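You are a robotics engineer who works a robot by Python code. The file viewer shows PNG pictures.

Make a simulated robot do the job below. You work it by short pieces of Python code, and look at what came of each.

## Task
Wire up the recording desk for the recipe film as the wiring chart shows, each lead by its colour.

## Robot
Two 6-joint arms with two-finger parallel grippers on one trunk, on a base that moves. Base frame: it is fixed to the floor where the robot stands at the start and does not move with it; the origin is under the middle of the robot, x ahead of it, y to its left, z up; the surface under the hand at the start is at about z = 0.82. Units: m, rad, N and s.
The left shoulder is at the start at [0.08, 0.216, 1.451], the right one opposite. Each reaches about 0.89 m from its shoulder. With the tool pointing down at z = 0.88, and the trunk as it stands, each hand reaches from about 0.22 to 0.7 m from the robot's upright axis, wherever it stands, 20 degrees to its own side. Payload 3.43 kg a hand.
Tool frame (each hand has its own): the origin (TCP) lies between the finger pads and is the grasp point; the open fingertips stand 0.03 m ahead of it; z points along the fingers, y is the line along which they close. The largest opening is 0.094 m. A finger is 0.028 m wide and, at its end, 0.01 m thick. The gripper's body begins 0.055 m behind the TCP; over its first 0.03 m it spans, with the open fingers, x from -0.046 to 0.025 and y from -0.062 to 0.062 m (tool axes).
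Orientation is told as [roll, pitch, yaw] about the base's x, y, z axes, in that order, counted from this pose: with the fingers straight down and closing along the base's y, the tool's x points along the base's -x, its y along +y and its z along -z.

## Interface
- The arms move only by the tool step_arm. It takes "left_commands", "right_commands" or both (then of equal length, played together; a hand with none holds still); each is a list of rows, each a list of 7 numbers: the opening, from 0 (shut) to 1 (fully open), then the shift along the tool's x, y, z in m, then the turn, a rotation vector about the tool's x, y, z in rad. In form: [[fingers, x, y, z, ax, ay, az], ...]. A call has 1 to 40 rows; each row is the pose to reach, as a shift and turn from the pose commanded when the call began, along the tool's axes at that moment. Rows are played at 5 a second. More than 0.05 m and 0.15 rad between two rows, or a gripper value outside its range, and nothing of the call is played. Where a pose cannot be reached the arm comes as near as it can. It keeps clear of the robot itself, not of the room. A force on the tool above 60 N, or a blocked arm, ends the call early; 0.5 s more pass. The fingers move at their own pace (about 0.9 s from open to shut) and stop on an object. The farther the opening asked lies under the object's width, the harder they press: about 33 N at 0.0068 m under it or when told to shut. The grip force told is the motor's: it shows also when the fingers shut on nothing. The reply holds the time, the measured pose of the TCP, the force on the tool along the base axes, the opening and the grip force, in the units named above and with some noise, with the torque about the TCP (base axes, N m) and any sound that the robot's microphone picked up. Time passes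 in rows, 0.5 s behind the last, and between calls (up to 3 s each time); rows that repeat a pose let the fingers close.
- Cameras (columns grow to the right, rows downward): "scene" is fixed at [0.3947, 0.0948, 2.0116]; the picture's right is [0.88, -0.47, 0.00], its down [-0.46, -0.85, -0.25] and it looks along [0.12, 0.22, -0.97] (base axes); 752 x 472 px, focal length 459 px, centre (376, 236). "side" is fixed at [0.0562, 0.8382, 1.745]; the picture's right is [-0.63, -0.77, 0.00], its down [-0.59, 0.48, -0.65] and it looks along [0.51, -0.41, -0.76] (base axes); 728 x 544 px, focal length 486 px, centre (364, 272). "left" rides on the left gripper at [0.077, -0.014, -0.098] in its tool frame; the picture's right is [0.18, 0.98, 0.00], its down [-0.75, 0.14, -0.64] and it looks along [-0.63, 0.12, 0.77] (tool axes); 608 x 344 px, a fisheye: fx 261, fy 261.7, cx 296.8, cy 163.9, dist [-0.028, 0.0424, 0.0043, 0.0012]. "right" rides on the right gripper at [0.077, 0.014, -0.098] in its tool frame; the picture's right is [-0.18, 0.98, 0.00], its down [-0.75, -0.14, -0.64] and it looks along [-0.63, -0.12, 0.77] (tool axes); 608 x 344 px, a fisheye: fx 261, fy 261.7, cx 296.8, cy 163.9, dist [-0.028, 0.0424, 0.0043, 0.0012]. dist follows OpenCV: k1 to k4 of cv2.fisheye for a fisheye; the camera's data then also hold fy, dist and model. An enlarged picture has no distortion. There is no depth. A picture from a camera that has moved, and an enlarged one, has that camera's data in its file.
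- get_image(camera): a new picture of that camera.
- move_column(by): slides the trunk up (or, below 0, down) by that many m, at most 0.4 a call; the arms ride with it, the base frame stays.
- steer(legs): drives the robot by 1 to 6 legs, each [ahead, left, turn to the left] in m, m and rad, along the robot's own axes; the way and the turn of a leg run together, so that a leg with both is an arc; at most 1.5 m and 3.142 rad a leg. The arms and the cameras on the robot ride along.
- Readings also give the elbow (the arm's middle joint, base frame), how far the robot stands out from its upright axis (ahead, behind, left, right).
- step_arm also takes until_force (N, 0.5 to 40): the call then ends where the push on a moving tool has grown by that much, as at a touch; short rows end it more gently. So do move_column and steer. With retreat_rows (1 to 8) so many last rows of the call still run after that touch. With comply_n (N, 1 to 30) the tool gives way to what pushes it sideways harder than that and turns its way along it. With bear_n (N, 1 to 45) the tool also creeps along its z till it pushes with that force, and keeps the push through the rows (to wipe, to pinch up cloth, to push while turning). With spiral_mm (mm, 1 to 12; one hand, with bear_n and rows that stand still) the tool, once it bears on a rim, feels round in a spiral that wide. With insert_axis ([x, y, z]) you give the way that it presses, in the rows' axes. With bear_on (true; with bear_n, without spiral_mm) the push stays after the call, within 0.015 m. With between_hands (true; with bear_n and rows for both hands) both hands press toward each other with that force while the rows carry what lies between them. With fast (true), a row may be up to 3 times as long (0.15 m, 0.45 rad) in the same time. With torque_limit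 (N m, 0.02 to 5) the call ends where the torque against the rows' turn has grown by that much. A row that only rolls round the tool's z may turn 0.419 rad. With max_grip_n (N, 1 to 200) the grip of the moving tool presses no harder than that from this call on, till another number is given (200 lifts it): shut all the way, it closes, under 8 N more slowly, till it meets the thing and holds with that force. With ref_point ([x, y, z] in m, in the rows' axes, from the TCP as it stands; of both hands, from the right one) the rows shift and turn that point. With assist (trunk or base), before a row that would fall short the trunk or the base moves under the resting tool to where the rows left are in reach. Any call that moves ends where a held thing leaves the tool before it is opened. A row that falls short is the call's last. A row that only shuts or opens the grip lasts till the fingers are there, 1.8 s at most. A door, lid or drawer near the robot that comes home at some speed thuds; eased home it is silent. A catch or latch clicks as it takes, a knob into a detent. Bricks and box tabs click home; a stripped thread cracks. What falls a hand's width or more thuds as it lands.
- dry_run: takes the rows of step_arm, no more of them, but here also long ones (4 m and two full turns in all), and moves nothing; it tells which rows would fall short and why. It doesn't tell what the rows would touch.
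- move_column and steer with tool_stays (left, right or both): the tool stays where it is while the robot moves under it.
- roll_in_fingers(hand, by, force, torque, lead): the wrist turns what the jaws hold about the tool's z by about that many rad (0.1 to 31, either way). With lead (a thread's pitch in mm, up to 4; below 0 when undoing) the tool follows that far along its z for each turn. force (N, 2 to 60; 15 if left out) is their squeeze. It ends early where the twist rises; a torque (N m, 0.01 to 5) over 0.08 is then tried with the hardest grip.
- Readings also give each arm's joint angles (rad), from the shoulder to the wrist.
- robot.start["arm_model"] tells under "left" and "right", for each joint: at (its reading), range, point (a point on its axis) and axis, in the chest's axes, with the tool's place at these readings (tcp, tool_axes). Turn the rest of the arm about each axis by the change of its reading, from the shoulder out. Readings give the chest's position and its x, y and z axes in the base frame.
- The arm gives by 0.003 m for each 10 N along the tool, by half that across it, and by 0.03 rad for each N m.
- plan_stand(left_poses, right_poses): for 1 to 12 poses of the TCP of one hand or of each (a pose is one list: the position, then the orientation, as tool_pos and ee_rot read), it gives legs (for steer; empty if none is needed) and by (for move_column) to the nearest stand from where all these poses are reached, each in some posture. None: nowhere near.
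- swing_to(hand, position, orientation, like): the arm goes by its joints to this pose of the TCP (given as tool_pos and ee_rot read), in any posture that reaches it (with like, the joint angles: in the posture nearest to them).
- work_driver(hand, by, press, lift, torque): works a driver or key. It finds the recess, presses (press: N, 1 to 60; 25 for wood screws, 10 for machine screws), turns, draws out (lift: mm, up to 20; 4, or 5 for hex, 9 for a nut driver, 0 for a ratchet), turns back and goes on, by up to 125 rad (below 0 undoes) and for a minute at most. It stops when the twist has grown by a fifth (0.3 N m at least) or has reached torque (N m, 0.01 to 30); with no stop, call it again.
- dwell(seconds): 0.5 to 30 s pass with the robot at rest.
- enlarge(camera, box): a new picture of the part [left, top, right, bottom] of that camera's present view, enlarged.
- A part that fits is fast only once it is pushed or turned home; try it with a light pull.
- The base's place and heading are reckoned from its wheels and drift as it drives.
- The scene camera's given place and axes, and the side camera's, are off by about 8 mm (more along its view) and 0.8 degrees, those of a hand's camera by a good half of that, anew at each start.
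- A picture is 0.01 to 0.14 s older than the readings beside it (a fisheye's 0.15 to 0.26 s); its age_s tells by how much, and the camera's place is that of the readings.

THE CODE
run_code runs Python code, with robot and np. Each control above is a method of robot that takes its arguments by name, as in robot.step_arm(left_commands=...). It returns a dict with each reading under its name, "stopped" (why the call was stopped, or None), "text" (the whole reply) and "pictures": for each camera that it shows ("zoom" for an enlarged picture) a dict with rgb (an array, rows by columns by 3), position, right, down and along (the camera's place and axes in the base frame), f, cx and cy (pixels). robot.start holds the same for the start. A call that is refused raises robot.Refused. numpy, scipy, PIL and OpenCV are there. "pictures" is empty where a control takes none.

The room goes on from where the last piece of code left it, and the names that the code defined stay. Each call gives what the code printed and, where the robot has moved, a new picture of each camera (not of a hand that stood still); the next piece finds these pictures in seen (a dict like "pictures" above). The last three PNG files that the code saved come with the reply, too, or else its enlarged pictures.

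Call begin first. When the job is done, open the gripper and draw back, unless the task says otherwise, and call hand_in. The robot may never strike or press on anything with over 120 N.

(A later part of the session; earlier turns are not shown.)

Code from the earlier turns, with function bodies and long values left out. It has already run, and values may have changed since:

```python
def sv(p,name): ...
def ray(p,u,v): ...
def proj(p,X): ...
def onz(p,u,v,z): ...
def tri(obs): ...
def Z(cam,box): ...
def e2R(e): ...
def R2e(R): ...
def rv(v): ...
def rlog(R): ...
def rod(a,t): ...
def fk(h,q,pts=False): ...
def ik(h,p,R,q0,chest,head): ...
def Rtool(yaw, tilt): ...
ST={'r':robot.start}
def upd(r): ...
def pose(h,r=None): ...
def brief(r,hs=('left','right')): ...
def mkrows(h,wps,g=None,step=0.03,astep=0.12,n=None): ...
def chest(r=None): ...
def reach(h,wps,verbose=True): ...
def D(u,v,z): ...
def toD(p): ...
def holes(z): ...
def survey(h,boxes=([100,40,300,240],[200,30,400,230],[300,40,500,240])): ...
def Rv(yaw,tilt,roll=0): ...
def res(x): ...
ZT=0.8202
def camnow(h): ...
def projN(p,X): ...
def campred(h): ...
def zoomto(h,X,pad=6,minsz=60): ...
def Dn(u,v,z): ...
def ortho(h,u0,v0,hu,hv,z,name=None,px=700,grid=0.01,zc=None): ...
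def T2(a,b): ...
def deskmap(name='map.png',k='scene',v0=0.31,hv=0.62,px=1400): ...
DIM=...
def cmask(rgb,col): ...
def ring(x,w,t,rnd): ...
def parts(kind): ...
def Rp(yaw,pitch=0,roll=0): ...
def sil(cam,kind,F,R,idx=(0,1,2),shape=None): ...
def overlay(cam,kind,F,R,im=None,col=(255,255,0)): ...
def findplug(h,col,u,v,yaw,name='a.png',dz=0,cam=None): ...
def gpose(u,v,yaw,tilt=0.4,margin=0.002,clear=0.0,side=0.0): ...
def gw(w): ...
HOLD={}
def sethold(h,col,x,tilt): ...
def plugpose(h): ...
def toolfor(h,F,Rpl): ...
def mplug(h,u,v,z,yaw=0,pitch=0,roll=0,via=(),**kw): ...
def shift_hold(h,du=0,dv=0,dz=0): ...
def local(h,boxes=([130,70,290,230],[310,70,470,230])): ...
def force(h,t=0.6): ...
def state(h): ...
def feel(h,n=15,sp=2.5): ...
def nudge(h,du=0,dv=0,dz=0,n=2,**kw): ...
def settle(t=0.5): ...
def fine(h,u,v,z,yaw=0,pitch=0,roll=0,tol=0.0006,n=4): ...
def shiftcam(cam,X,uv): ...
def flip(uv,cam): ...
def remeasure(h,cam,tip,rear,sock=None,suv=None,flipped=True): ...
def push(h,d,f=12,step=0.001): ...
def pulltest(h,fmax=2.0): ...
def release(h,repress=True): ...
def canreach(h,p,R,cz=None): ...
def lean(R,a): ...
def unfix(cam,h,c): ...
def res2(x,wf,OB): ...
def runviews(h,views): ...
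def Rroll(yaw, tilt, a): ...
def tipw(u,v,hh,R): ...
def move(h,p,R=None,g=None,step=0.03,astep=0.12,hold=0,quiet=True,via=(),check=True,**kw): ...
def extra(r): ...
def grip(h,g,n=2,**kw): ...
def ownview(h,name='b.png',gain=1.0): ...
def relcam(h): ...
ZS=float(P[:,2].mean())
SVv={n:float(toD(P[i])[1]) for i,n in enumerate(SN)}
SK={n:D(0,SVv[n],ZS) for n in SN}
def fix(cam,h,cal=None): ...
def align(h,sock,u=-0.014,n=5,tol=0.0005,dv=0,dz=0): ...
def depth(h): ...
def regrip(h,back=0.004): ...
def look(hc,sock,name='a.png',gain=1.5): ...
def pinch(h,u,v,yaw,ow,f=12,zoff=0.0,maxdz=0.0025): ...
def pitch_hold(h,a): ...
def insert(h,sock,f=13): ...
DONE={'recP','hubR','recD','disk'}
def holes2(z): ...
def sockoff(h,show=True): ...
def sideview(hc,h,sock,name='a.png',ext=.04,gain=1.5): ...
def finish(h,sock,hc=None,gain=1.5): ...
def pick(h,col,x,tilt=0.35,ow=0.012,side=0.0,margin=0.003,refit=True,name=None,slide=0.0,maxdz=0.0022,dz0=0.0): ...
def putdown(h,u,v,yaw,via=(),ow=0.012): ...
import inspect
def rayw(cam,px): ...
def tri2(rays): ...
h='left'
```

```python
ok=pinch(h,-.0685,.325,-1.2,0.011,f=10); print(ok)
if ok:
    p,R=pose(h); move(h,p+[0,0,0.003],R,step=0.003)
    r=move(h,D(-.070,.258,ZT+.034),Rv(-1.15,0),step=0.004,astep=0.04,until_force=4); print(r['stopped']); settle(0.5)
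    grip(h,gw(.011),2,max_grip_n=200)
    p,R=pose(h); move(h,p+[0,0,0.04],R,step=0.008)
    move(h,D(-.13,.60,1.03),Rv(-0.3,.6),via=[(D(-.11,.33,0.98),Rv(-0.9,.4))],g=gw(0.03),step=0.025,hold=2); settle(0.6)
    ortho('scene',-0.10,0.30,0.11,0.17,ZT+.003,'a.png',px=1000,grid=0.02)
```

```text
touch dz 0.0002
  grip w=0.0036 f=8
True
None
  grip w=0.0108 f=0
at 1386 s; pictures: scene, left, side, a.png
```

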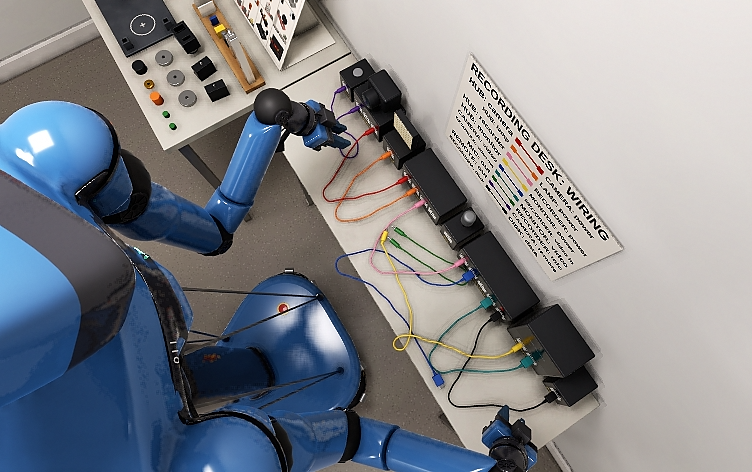

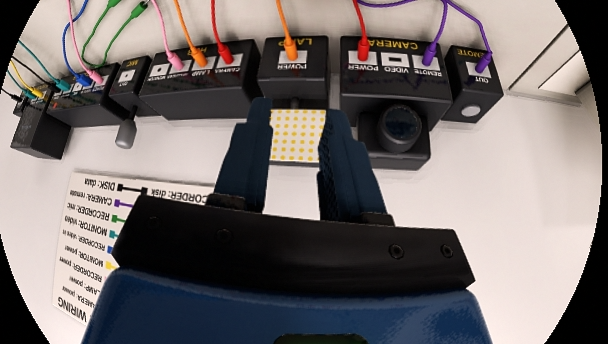

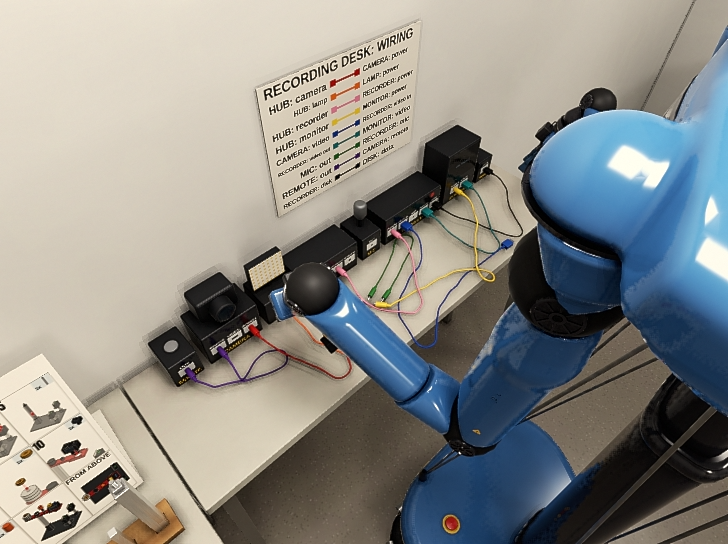

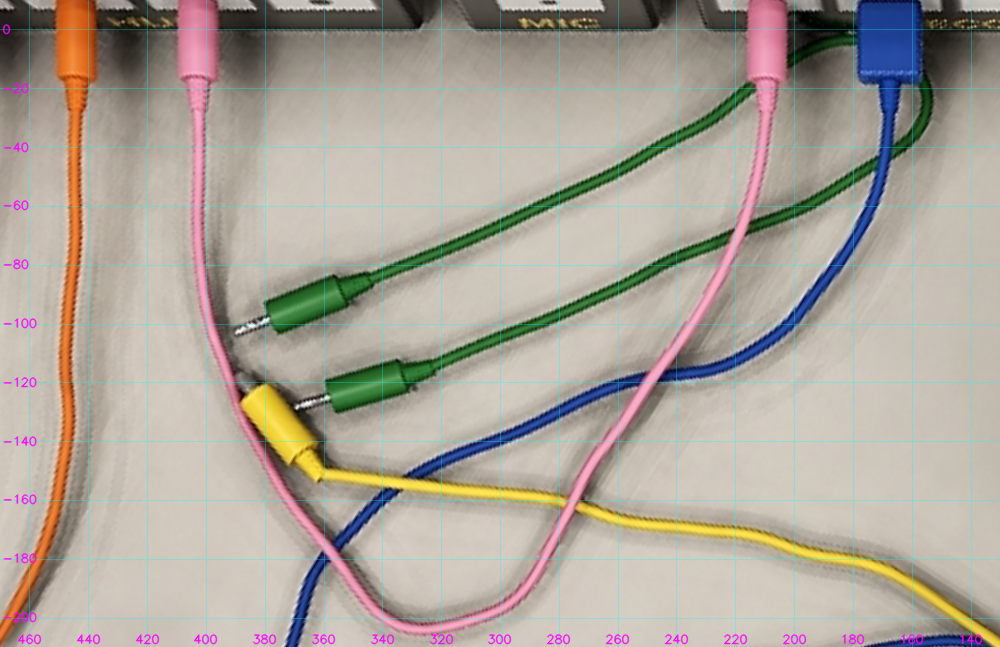

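```python
h='right'
p,R=gpose(-.098,.379,1.92,0.33)
via=[(D(-.12,.10,1.0),Rv(1.0,.5)),(D(-.10,.30,.97),Rv(1.7,.35))]
print(reach(h,via+[(p+[0,0,0.045],R),(p,R)])[0])
move(h,p+[0,0,0.045],R,via=via,g=gw(.022),hold=2); settle(0.6)
ortho(h,-0.11,0.36,0.06,0.08,ZT+.006,'b.png',px=700)
x=findplug(h,'green',-.098,.379,1.92,name='a.png')
```

```text
(np.float64(1.3048560917282077e-05), np.float64(0.06694298041608748))
plug green u,v,yaw [-0.0966  0.3754  1.9443] fill 0.934
at 1392 s; pictures: scene, right, side, b.png, a.png
```

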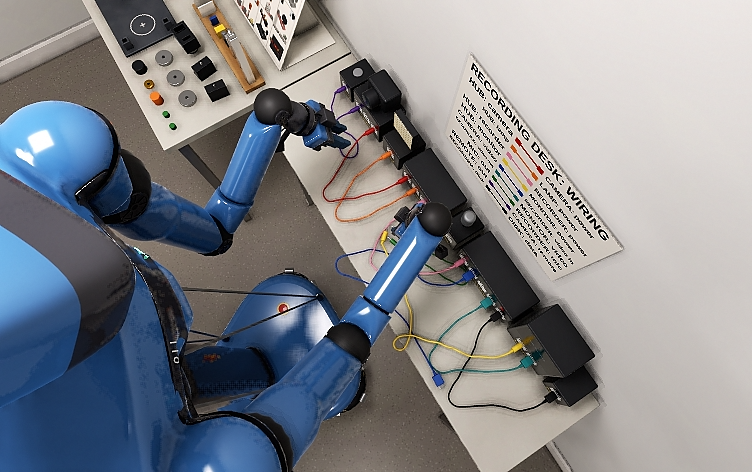

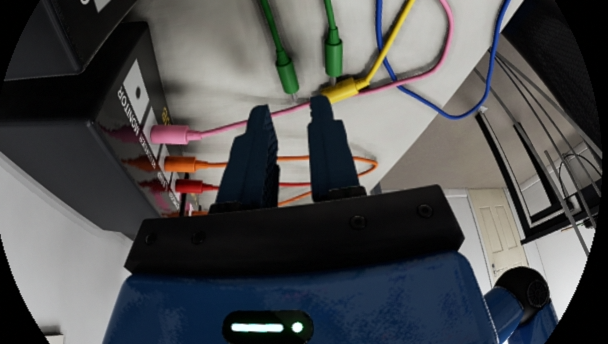

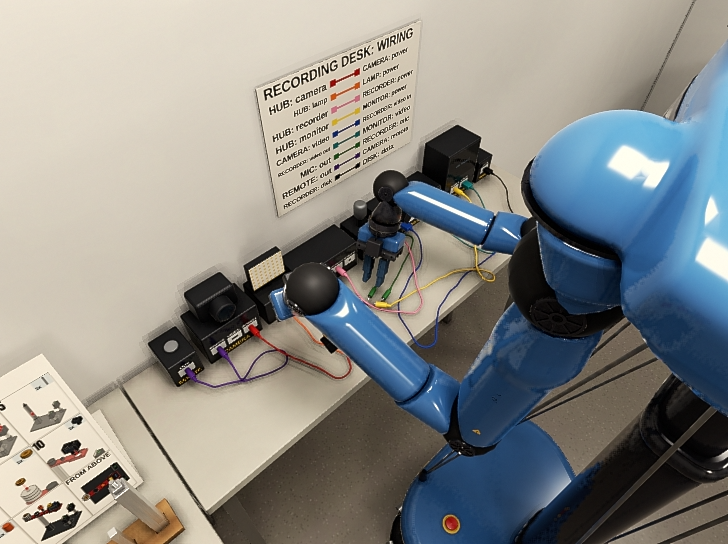

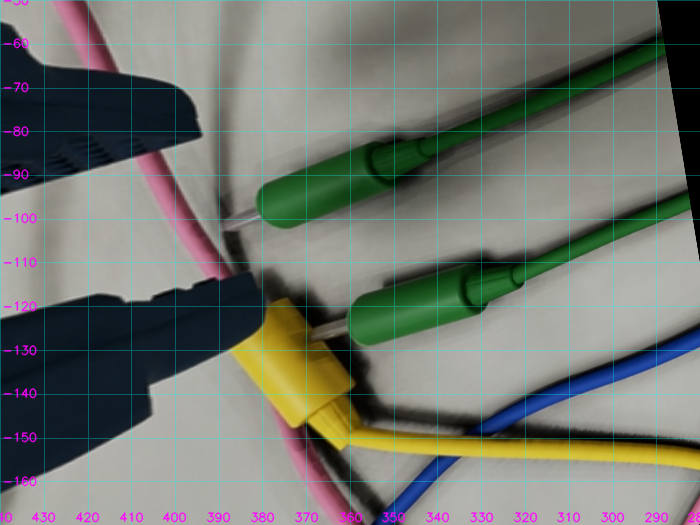

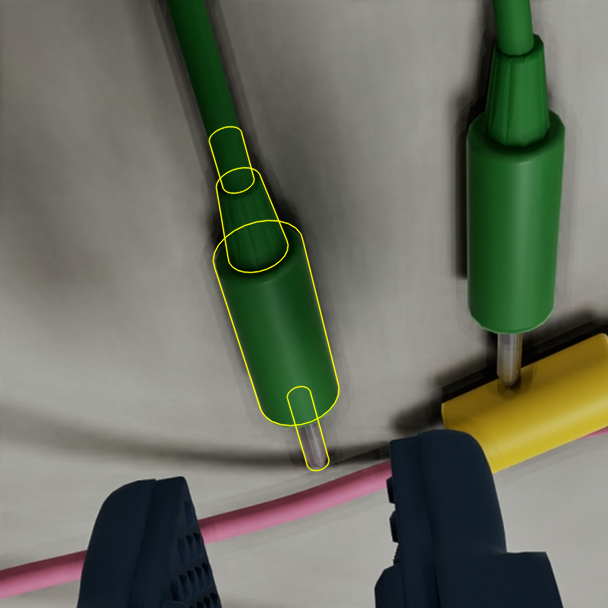

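```python
x=pick(h,'green',x,tilt=0.33,ow=0.007,side=-0.002,margin=0.003,name='a.png')
p,R=pose(h); move(h,p+[0,0,0.04],R,step=0.008,hold=1)
for wp in ([(-.09,.39,.93,1.7),(-.08,.40,1.0,1.3),(-.07,.38,1.06,1.0)],):
    print(reach(h,[toolfor(h,D(*w[:3]),Rp(w[3])) for w in wp])[0])
wp=[(-.09,.39,.93,1.7,0),(-.08,.40,1.0,1.3,0.2),(-.07,.38,1.06,1.0,0.3)]
print(reach(h,[toolfor(h,D(*w[:3]),Rp(*w[3:])) for w in wp])[0])
wp2=[(-.09,.39,.93,1.7,0),(-.08,.40,1.0,1.3,-0.2),(-.07,.38,1.06,1.0,-0.3)]
print(reach(h,[toolfor(h,D(*w[:3]),Rp(*w[3:])) for w in wp2])[0])
```

```text
plug green u,v,yaw [-0.0978  0.3749  1.9461] fill 0.939
touch dz 0.0003
  grip w=0.0102 f=33
hold [-0.0154  0.      0.0341]
(np.float64(0.01521296708530734), np.float64(0.0))
(np.float64(1.3081506380830716e-05), np.float64(0.18772888774628327))
(np.float64(0.0915870105677854), np.float64(0.0))
at 1399 s; pictures: scene, right, side, a.png
```

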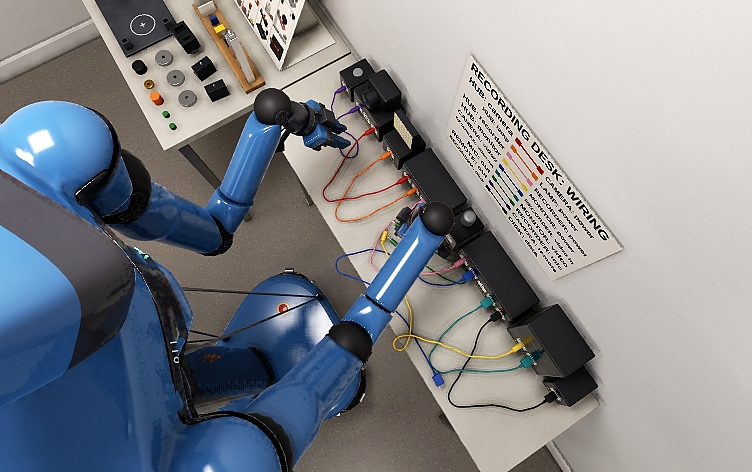

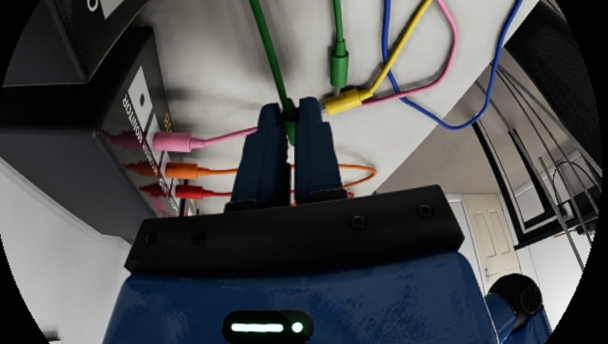

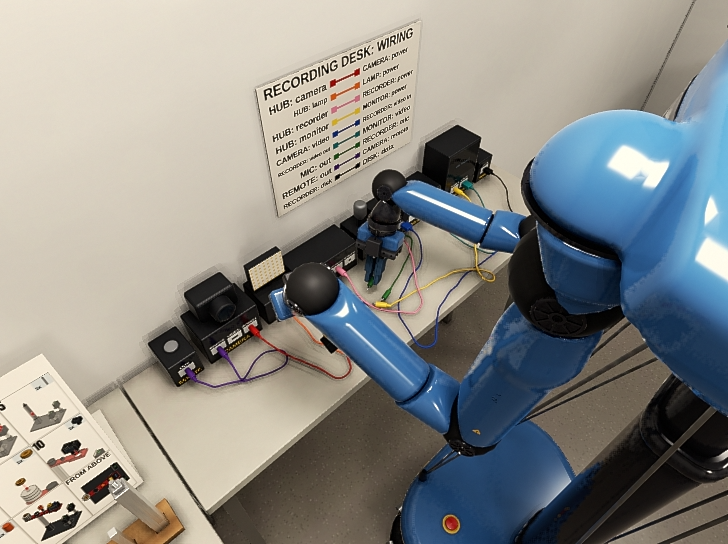

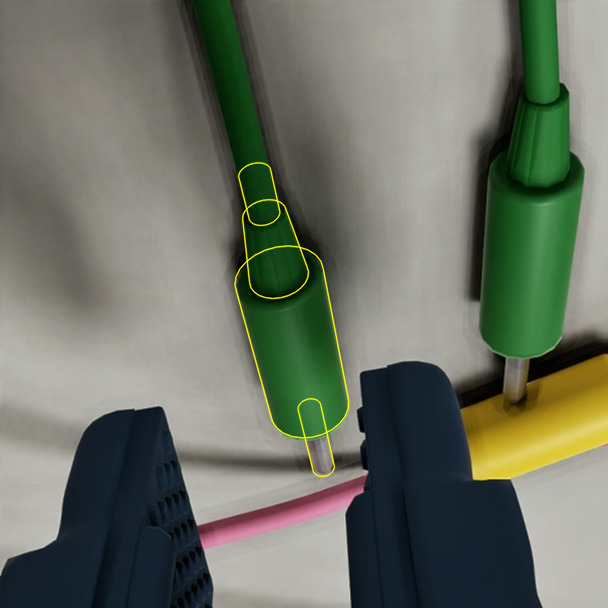

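```python
r=mplug(h,*wp[-1],via=wp[:-1],step=0.01,astep=0.06,until_force=4); print(r['stopped']); settle(0.6)
sv(Z('side',[320,170,500,340]),'b.png')
```

```text
None
at 1408 s; pictures: scene, right, side, b.png
```

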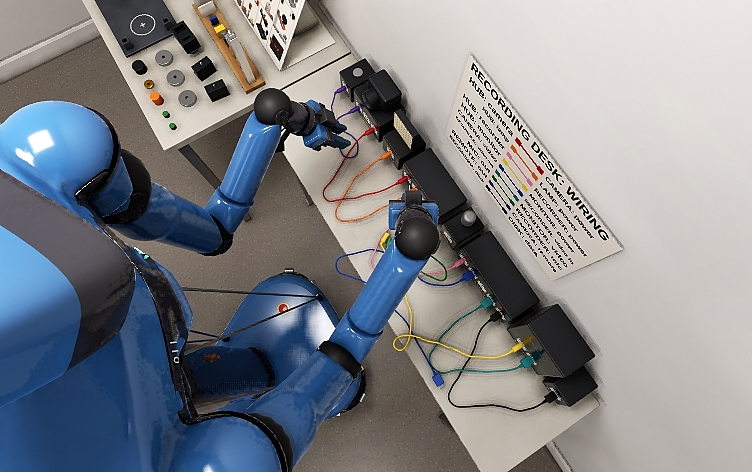

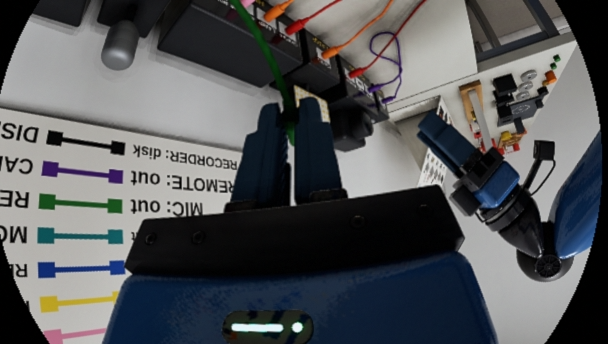

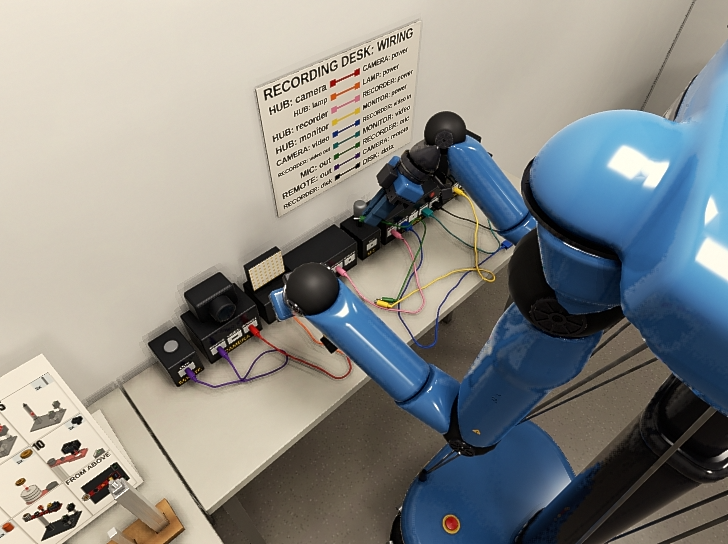

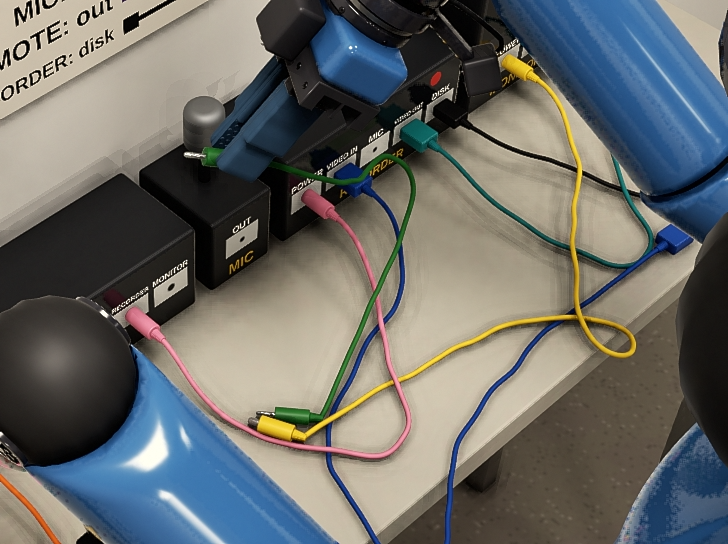

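```python
wp=[(-.055,.25,1.09,0.6,0.35),(-.05,.14,1.10,0.3,0.35)]
print(reach(h,[toolfor(h,D(*w[:3]),Rp(*w[3:])) for w in wp])[0])
r=mplug(h,*wp[-1],via=wp[:-1],step=0.01,astep=0.06); print(r['stopped']); settle(0.6)
sv(Z('side',[320,170,500,340]),'b.png')
```

```text
(np.float64(3.7538522702232313e-06), np.float64(0.1552467322437019))
None
at 1414 s; pictures: scene, right, side, b.png
```

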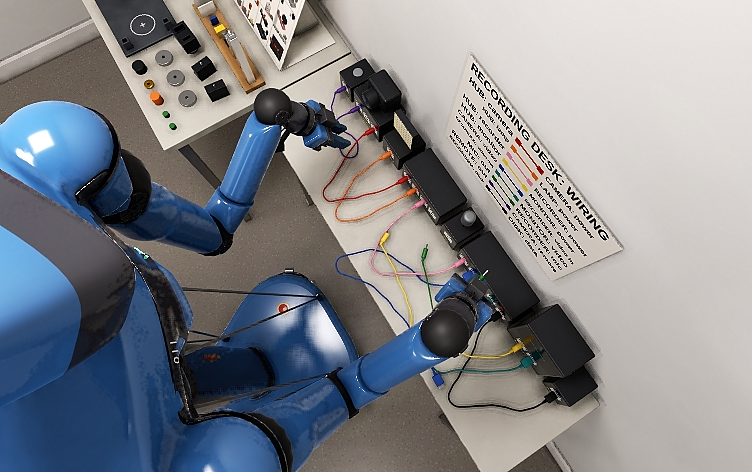

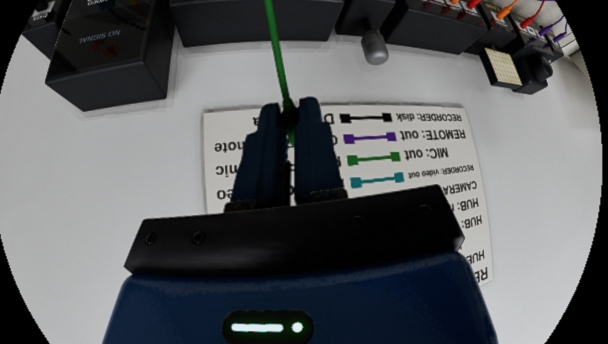

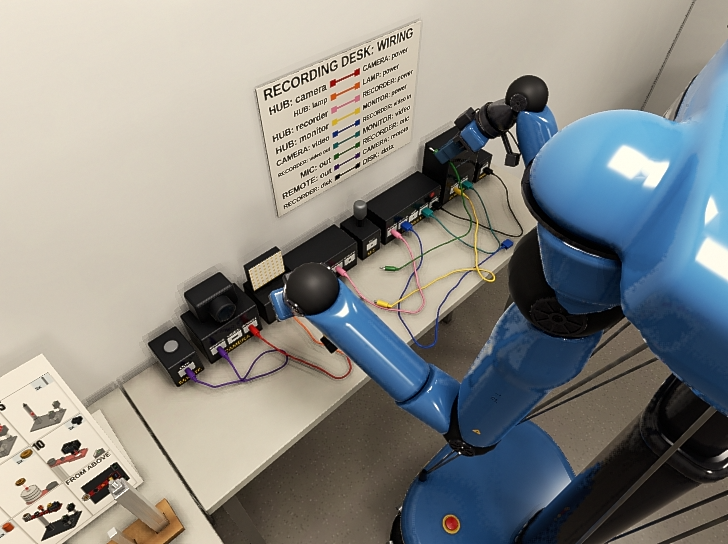

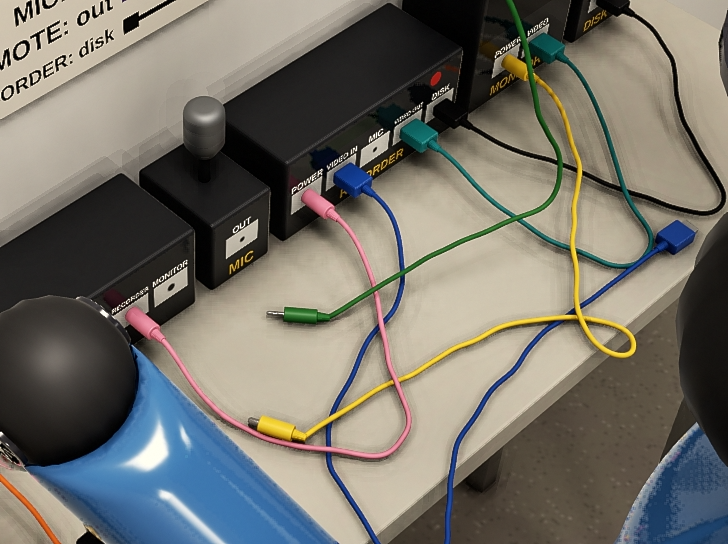

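```python
v=SVv['recM']
wp=[(-.06,.135,1.0,0.1,0.15),(-.055,v,.92,0,0),(-.045,v,ZS+.012,0,0)]
r=mplug(h,*wp[-1],via=wp[:-1],step=0.01,astep=0.06); print(r['stopped'])
tgt=(D(-.10,v+.165,.94),Rv(-1.25,.7)); via=[(D(-.11,v+.25,1.0),Rv(-1.1,.7))]
print(reach('left',via+[tgt])[0])
move('left',*tgt,via=via,g=1.0,step=0.025,astep=0.1)
align(h,'recM',u=-0.021,n=2)
ownview(h,'b.png',2.0); sideview('left',h,'recM','c.png',ext=.03)
```

```text
None
(np.float64(7.958429279016022e-06), np.float64(0.27651449203007816))
  sockoff mm [-1.4  0.6 -1. ] ['hubM'] res 0.1
  align err [-1.   0.3  0.6]
  align err [-1.7 -1.1  2.1]
  anchored on recM
  px/mm 7.0
at 1426 s; pictures: scene, right, left, side, b.png, c.png
```

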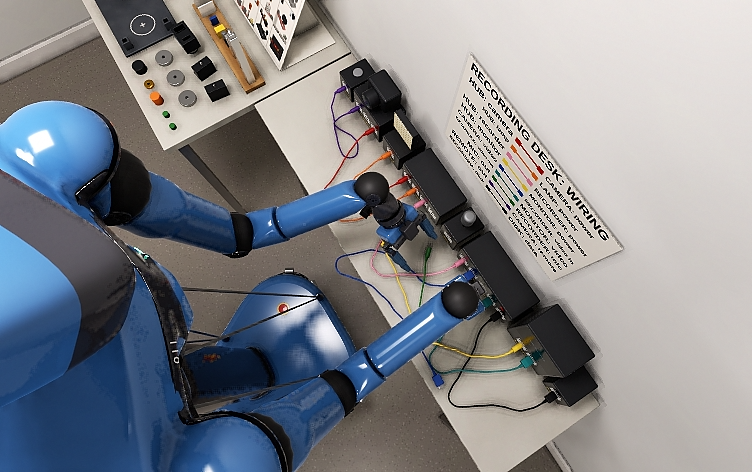

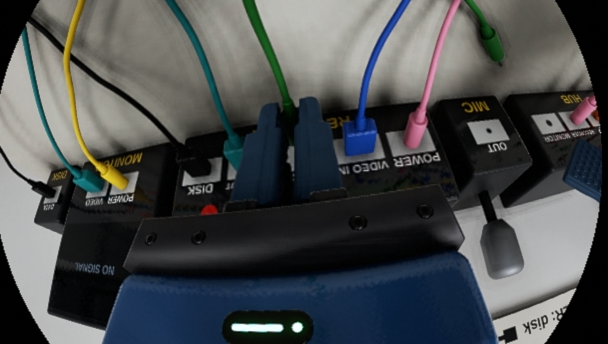

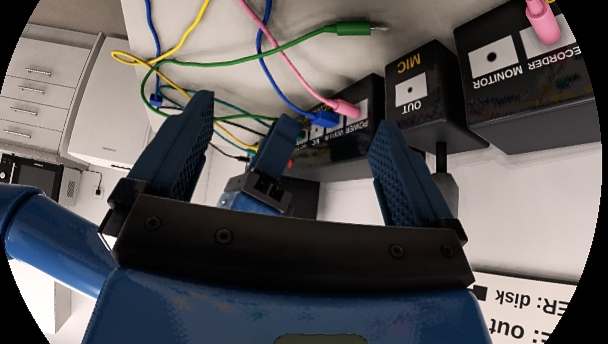

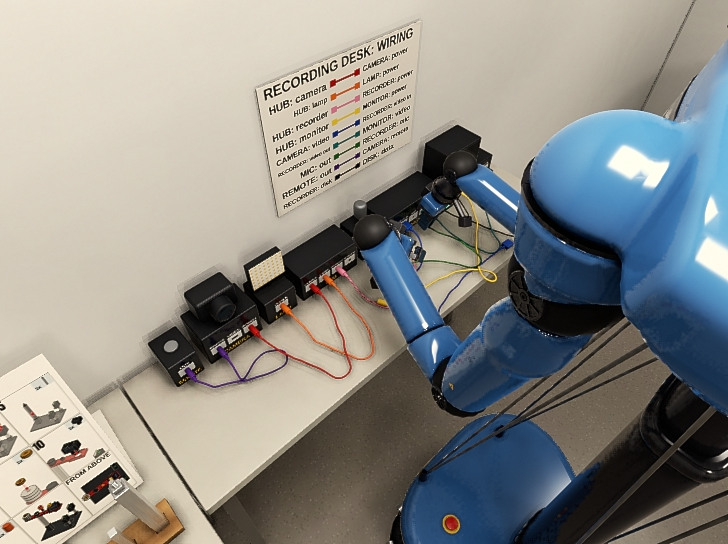

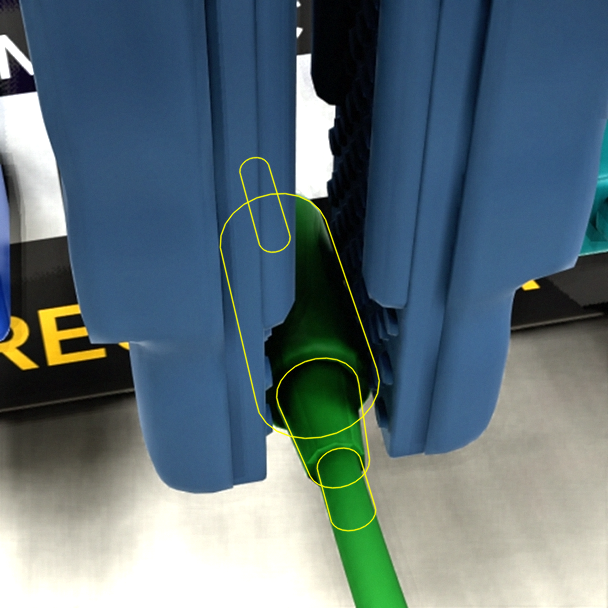

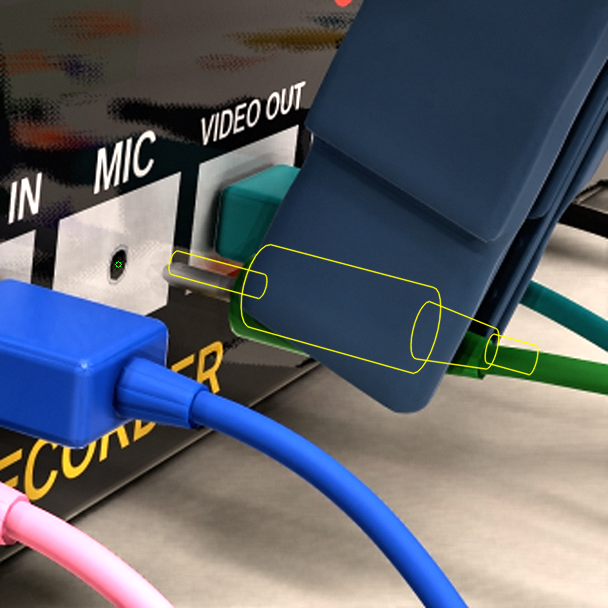

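```python
print((toD(plugpose(h)[0])-toD(SK['recM']))*1000, ST['t'])
for i in range(3): settle(0.5); sockoff(h)
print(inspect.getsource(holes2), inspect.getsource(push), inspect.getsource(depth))
z=fix(Z(h,[440,70,570,200]),h); print(holes2(z),[ (n,proj(z,SK[n])) for n in('mic','hubM')]); sv(z,'a.png')
```

```text
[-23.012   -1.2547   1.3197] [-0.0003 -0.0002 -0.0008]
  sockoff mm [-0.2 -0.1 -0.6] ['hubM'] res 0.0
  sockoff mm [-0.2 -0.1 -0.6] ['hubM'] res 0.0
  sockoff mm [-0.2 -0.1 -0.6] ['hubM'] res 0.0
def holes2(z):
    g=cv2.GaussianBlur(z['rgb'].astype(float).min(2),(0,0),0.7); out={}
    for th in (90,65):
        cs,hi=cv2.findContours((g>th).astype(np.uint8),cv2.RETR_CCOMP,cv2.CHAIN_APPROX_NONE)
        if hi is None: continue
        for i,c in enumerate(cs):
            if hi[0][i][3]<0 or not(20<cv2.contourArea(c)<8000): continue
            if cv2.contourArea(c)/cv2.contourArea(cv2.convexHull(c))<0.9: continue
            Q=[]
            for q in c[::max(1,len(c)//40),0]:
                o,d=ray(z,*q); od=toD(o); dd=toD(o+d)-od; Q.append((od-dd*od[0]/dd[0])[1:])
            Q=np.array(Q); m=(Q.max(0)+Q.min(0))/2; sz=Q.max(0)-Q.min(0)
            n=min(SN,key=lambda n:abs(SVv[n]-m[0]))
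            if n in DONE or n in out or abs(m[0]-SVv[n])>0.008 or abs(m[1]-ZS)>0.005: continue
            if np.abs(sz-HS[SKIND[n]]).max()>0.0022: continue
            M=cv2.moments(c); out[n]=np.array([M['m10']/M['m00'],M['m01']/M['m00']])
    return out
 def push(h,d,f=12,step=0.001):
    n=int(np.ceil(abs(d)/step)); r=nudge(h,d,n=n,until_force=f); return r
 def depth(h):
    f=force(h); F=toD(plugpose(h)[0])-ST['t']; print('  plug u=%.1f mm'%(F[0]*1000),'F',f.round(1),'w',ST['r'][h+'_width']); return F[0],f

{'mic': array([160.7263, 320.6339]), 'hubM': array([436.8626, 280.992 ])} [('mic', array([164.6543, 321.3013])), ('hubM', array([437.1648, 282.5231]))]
at 1428 s; pictures: scene, side, a.png
```

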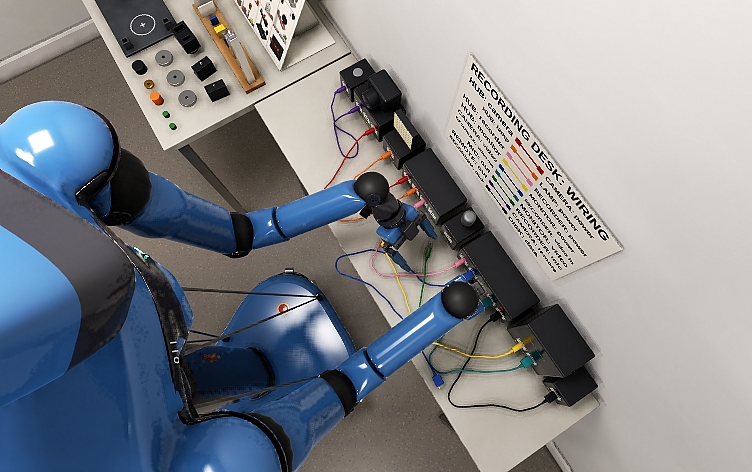

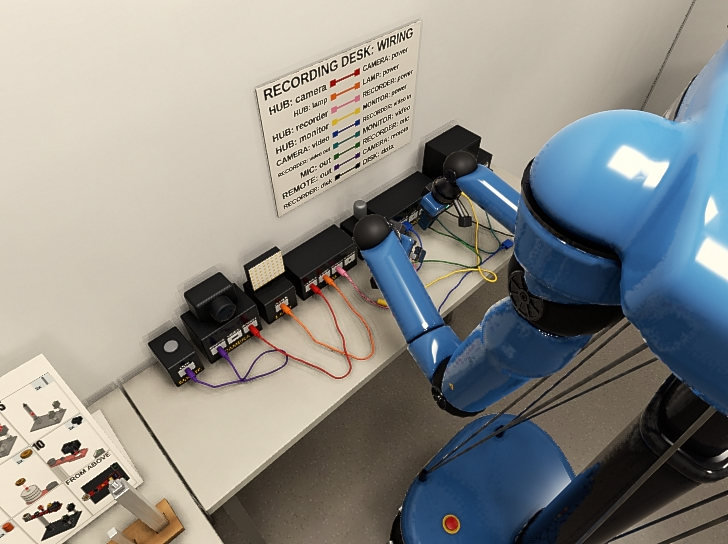

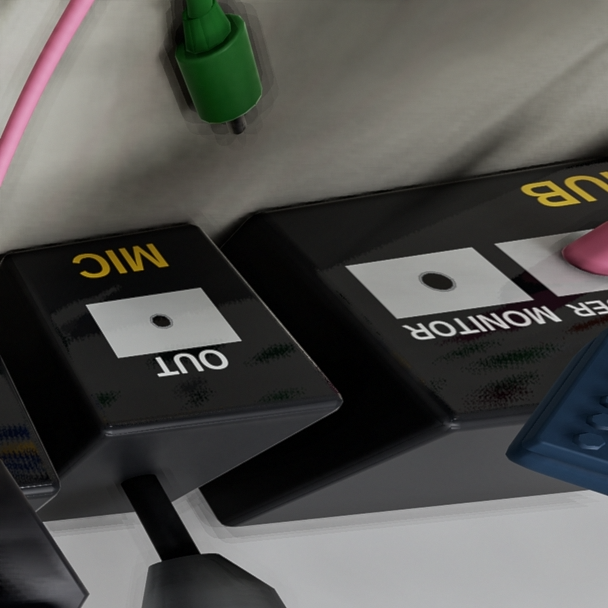

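```python
shift_hold(h,0.001,0,-0.0015)
align(h,'recM',u=-0.0175,n=4)
sideview('left',h,'recM','c.png',ext=.03)
```

```text
sockoff mm [-1.3  0.1 -1.7] ['hubM'] res 0.1
  align err [-1.4  0.5  0.4]
  align err [ 0.   1.1 -0.5]
  align err [-0.7 -1.2  0.4]
  align err [ 0.4  0.  -0.2]
  anchored on recM
  px/mm 7.0
at 1434 s; pictures: scene, right, side, c.png
```

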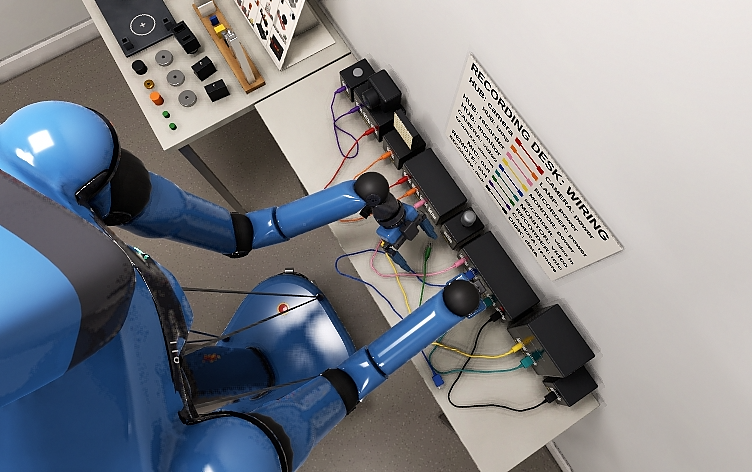

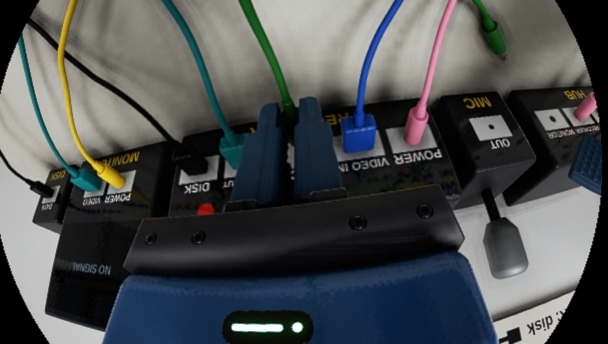

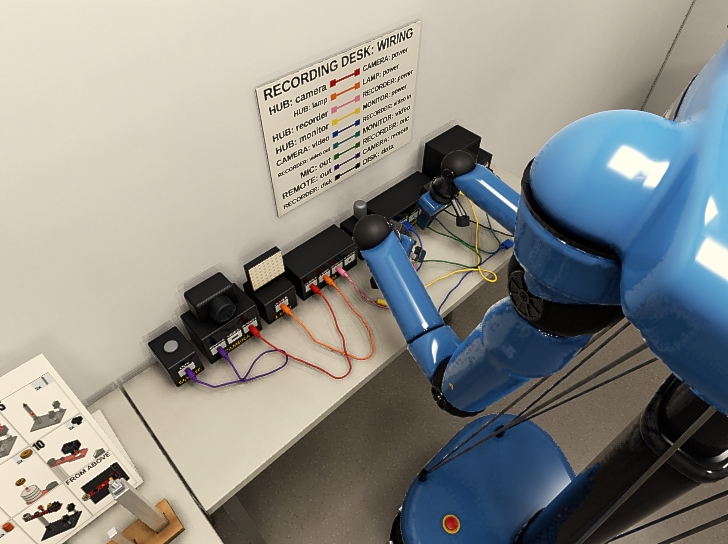

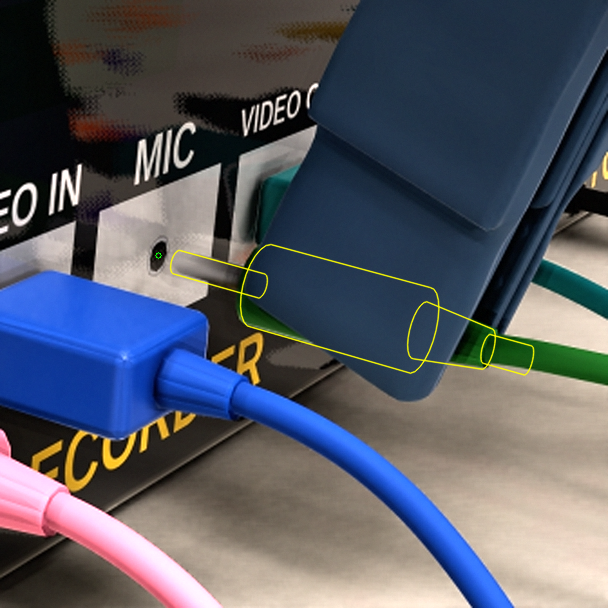

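```python
def insert2(h,sock,f=13):
    pin=DIM[HOLD[h]['kind']]['pin']
    push(h,0.012,6); u,F=depth(h)
    for i in range(4):
        if u<-pin+0.0012 and i>0: print('  on the rim'); return False
        lat=np.clip(F[1:]*0.00025,-0.001,0.001)
        if np.abs(F[1:]).max()>1.5: nudge(h,0,*lat)
        r=push(h,max(-u,0)+0.009,f if u>-pin+0.0012 else 8); u,F=depth(h)
        if 'snap' in r['text']: return True
        if u>-0.0005: break
    return False
def finish2(h,sock,hc=None,gain=1.5):
    ok=insert2(h,sock); print('snap',ok)
    if ok: ok=pulltest(h); print('holds',ok)
    if ok:
        release(h); DONE.add(sock)
        if hc: look(hc,sock,gain=gain)
    elif hc: sideview(hc,h,sock,'c.png')
    return ok
finish2(h,'recM','left')
```

```text
plug u=-8.5 mm F [-3.6 -2.2 -0.6] w 0.0102
  >> heard: snap
  >> stopped in row 16 (right hand): the force on the tool changed by as much as was asked; the commanded pose now 
  plug u=-1.3 mm F [-6.5 -2.   0.1] w 0.0102
snap True
  plug [ -0.3 127.2 858.5] F [-6.8 -1.   0.3] w 0.0102
  pull: F [ 2.4 -1.5 -1.6] moved mm -0.0
holds True
  >> stopped in row 6 (right hand): the force on the tool changed by as much as was asked; the commanded pose now l
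  grip w=0.0202 f=0
at 1451 s; pictures: scene, right, side, a.png
```

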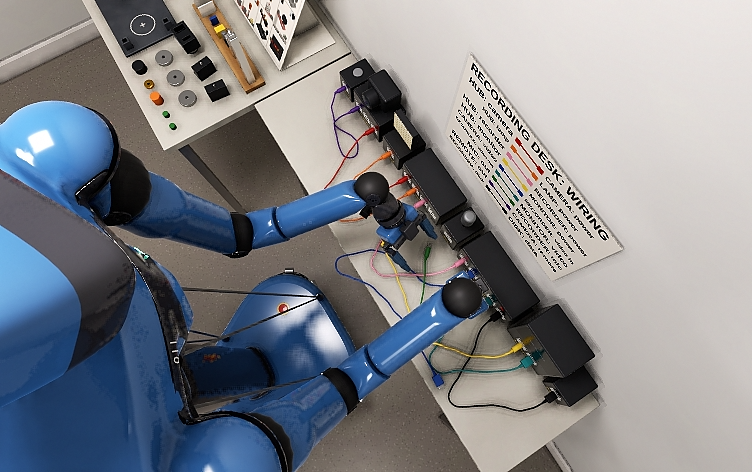

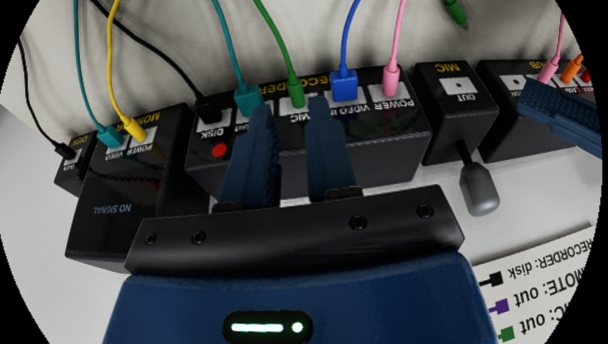

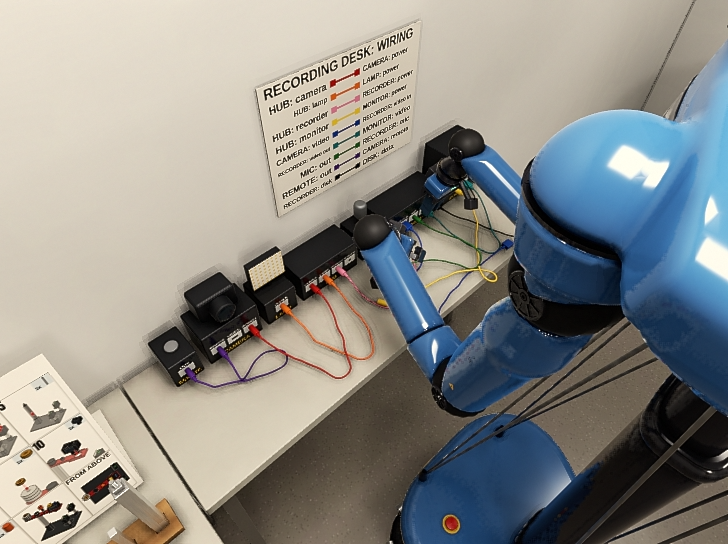

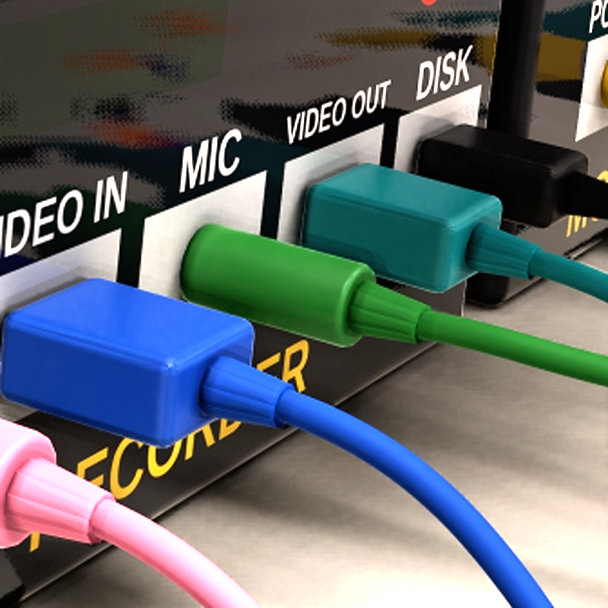

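```python
v=SVv['mic']
move('left',D(-.11,v+.24,.98),Rv(-1.2,.7),step=0.025)
p,R=gpose(-.05,.285,0.7,0.35)
move(h,p+[0,0,0.055],R,via=[(D(-.09,.20,.97),Rv(0.4,.38))],g=gw(.024),hold=2); settle(0.6)
ortho(h,-0.07,0.27,0.07,0.08,ZT+.006,'b.png',px=700)
```

```text
at 1457 s; pictures: scene, right, left, side, b.png
```

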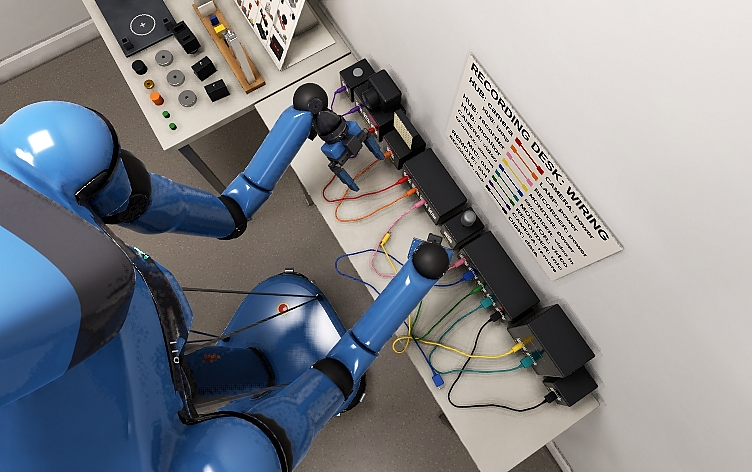

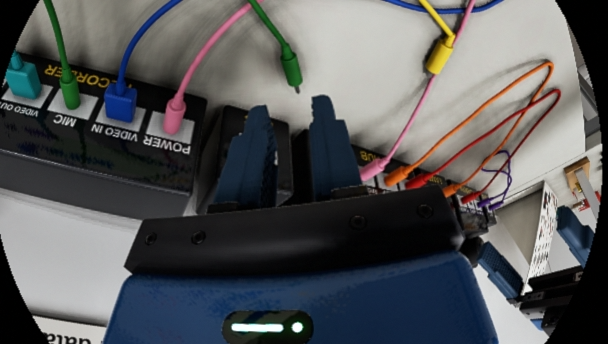

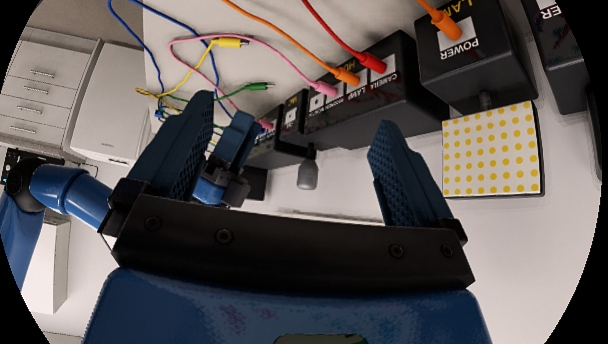

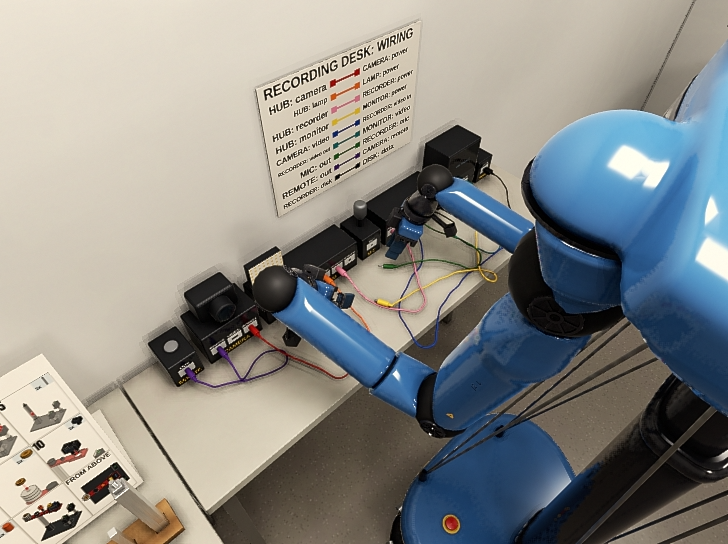

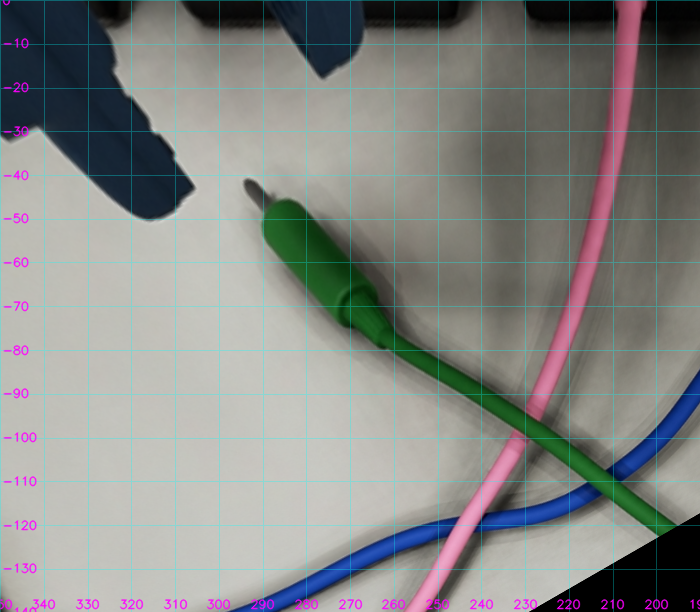

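```python
x=findplug(h,'green',-.05,.285,0.7,name='a.png')
x=pick(h,'green',x,tilt=0.35,ow=0.012,margin=0.003,name='a.png')
p,R=pose(h); move(h,p+[0,0,0.04],R,step=0.008,hold=1)
mplug(h,-.045,v,ZS+.008,0,step=0.008,astep=0.05)
move('left',D(-.10,v+.165,.94),Rv(-1.25,.7),step=0.02)
align(h,'mic',u=-0.021,n=2)
ownview(h,'b.png',2.0); sideview('left',h,'mic','c.png',ext=.03)
```

```text
plug green u,v,yaw [-0.0519  0.2851  0.762 ] fill 0.909
plug green u,v,yaw [-0.0514  0.2857  0.763 ] fill 0.894
touch dz -0.0007
  grip w=0.0105 f=33
hold [-0.0167  0.      0.0344]
  sockoff mm [-0.3  0.  -0.4] ['hubM'] res 0.0
  align err [-0.9 -0.8  1.3]
  align err [-0.3 -0.4  0.3]
  anchored on mic
  px/mm 7.0
at 1475 s; pictures: scene, right, left, side, a.png, b.png, c.png
```

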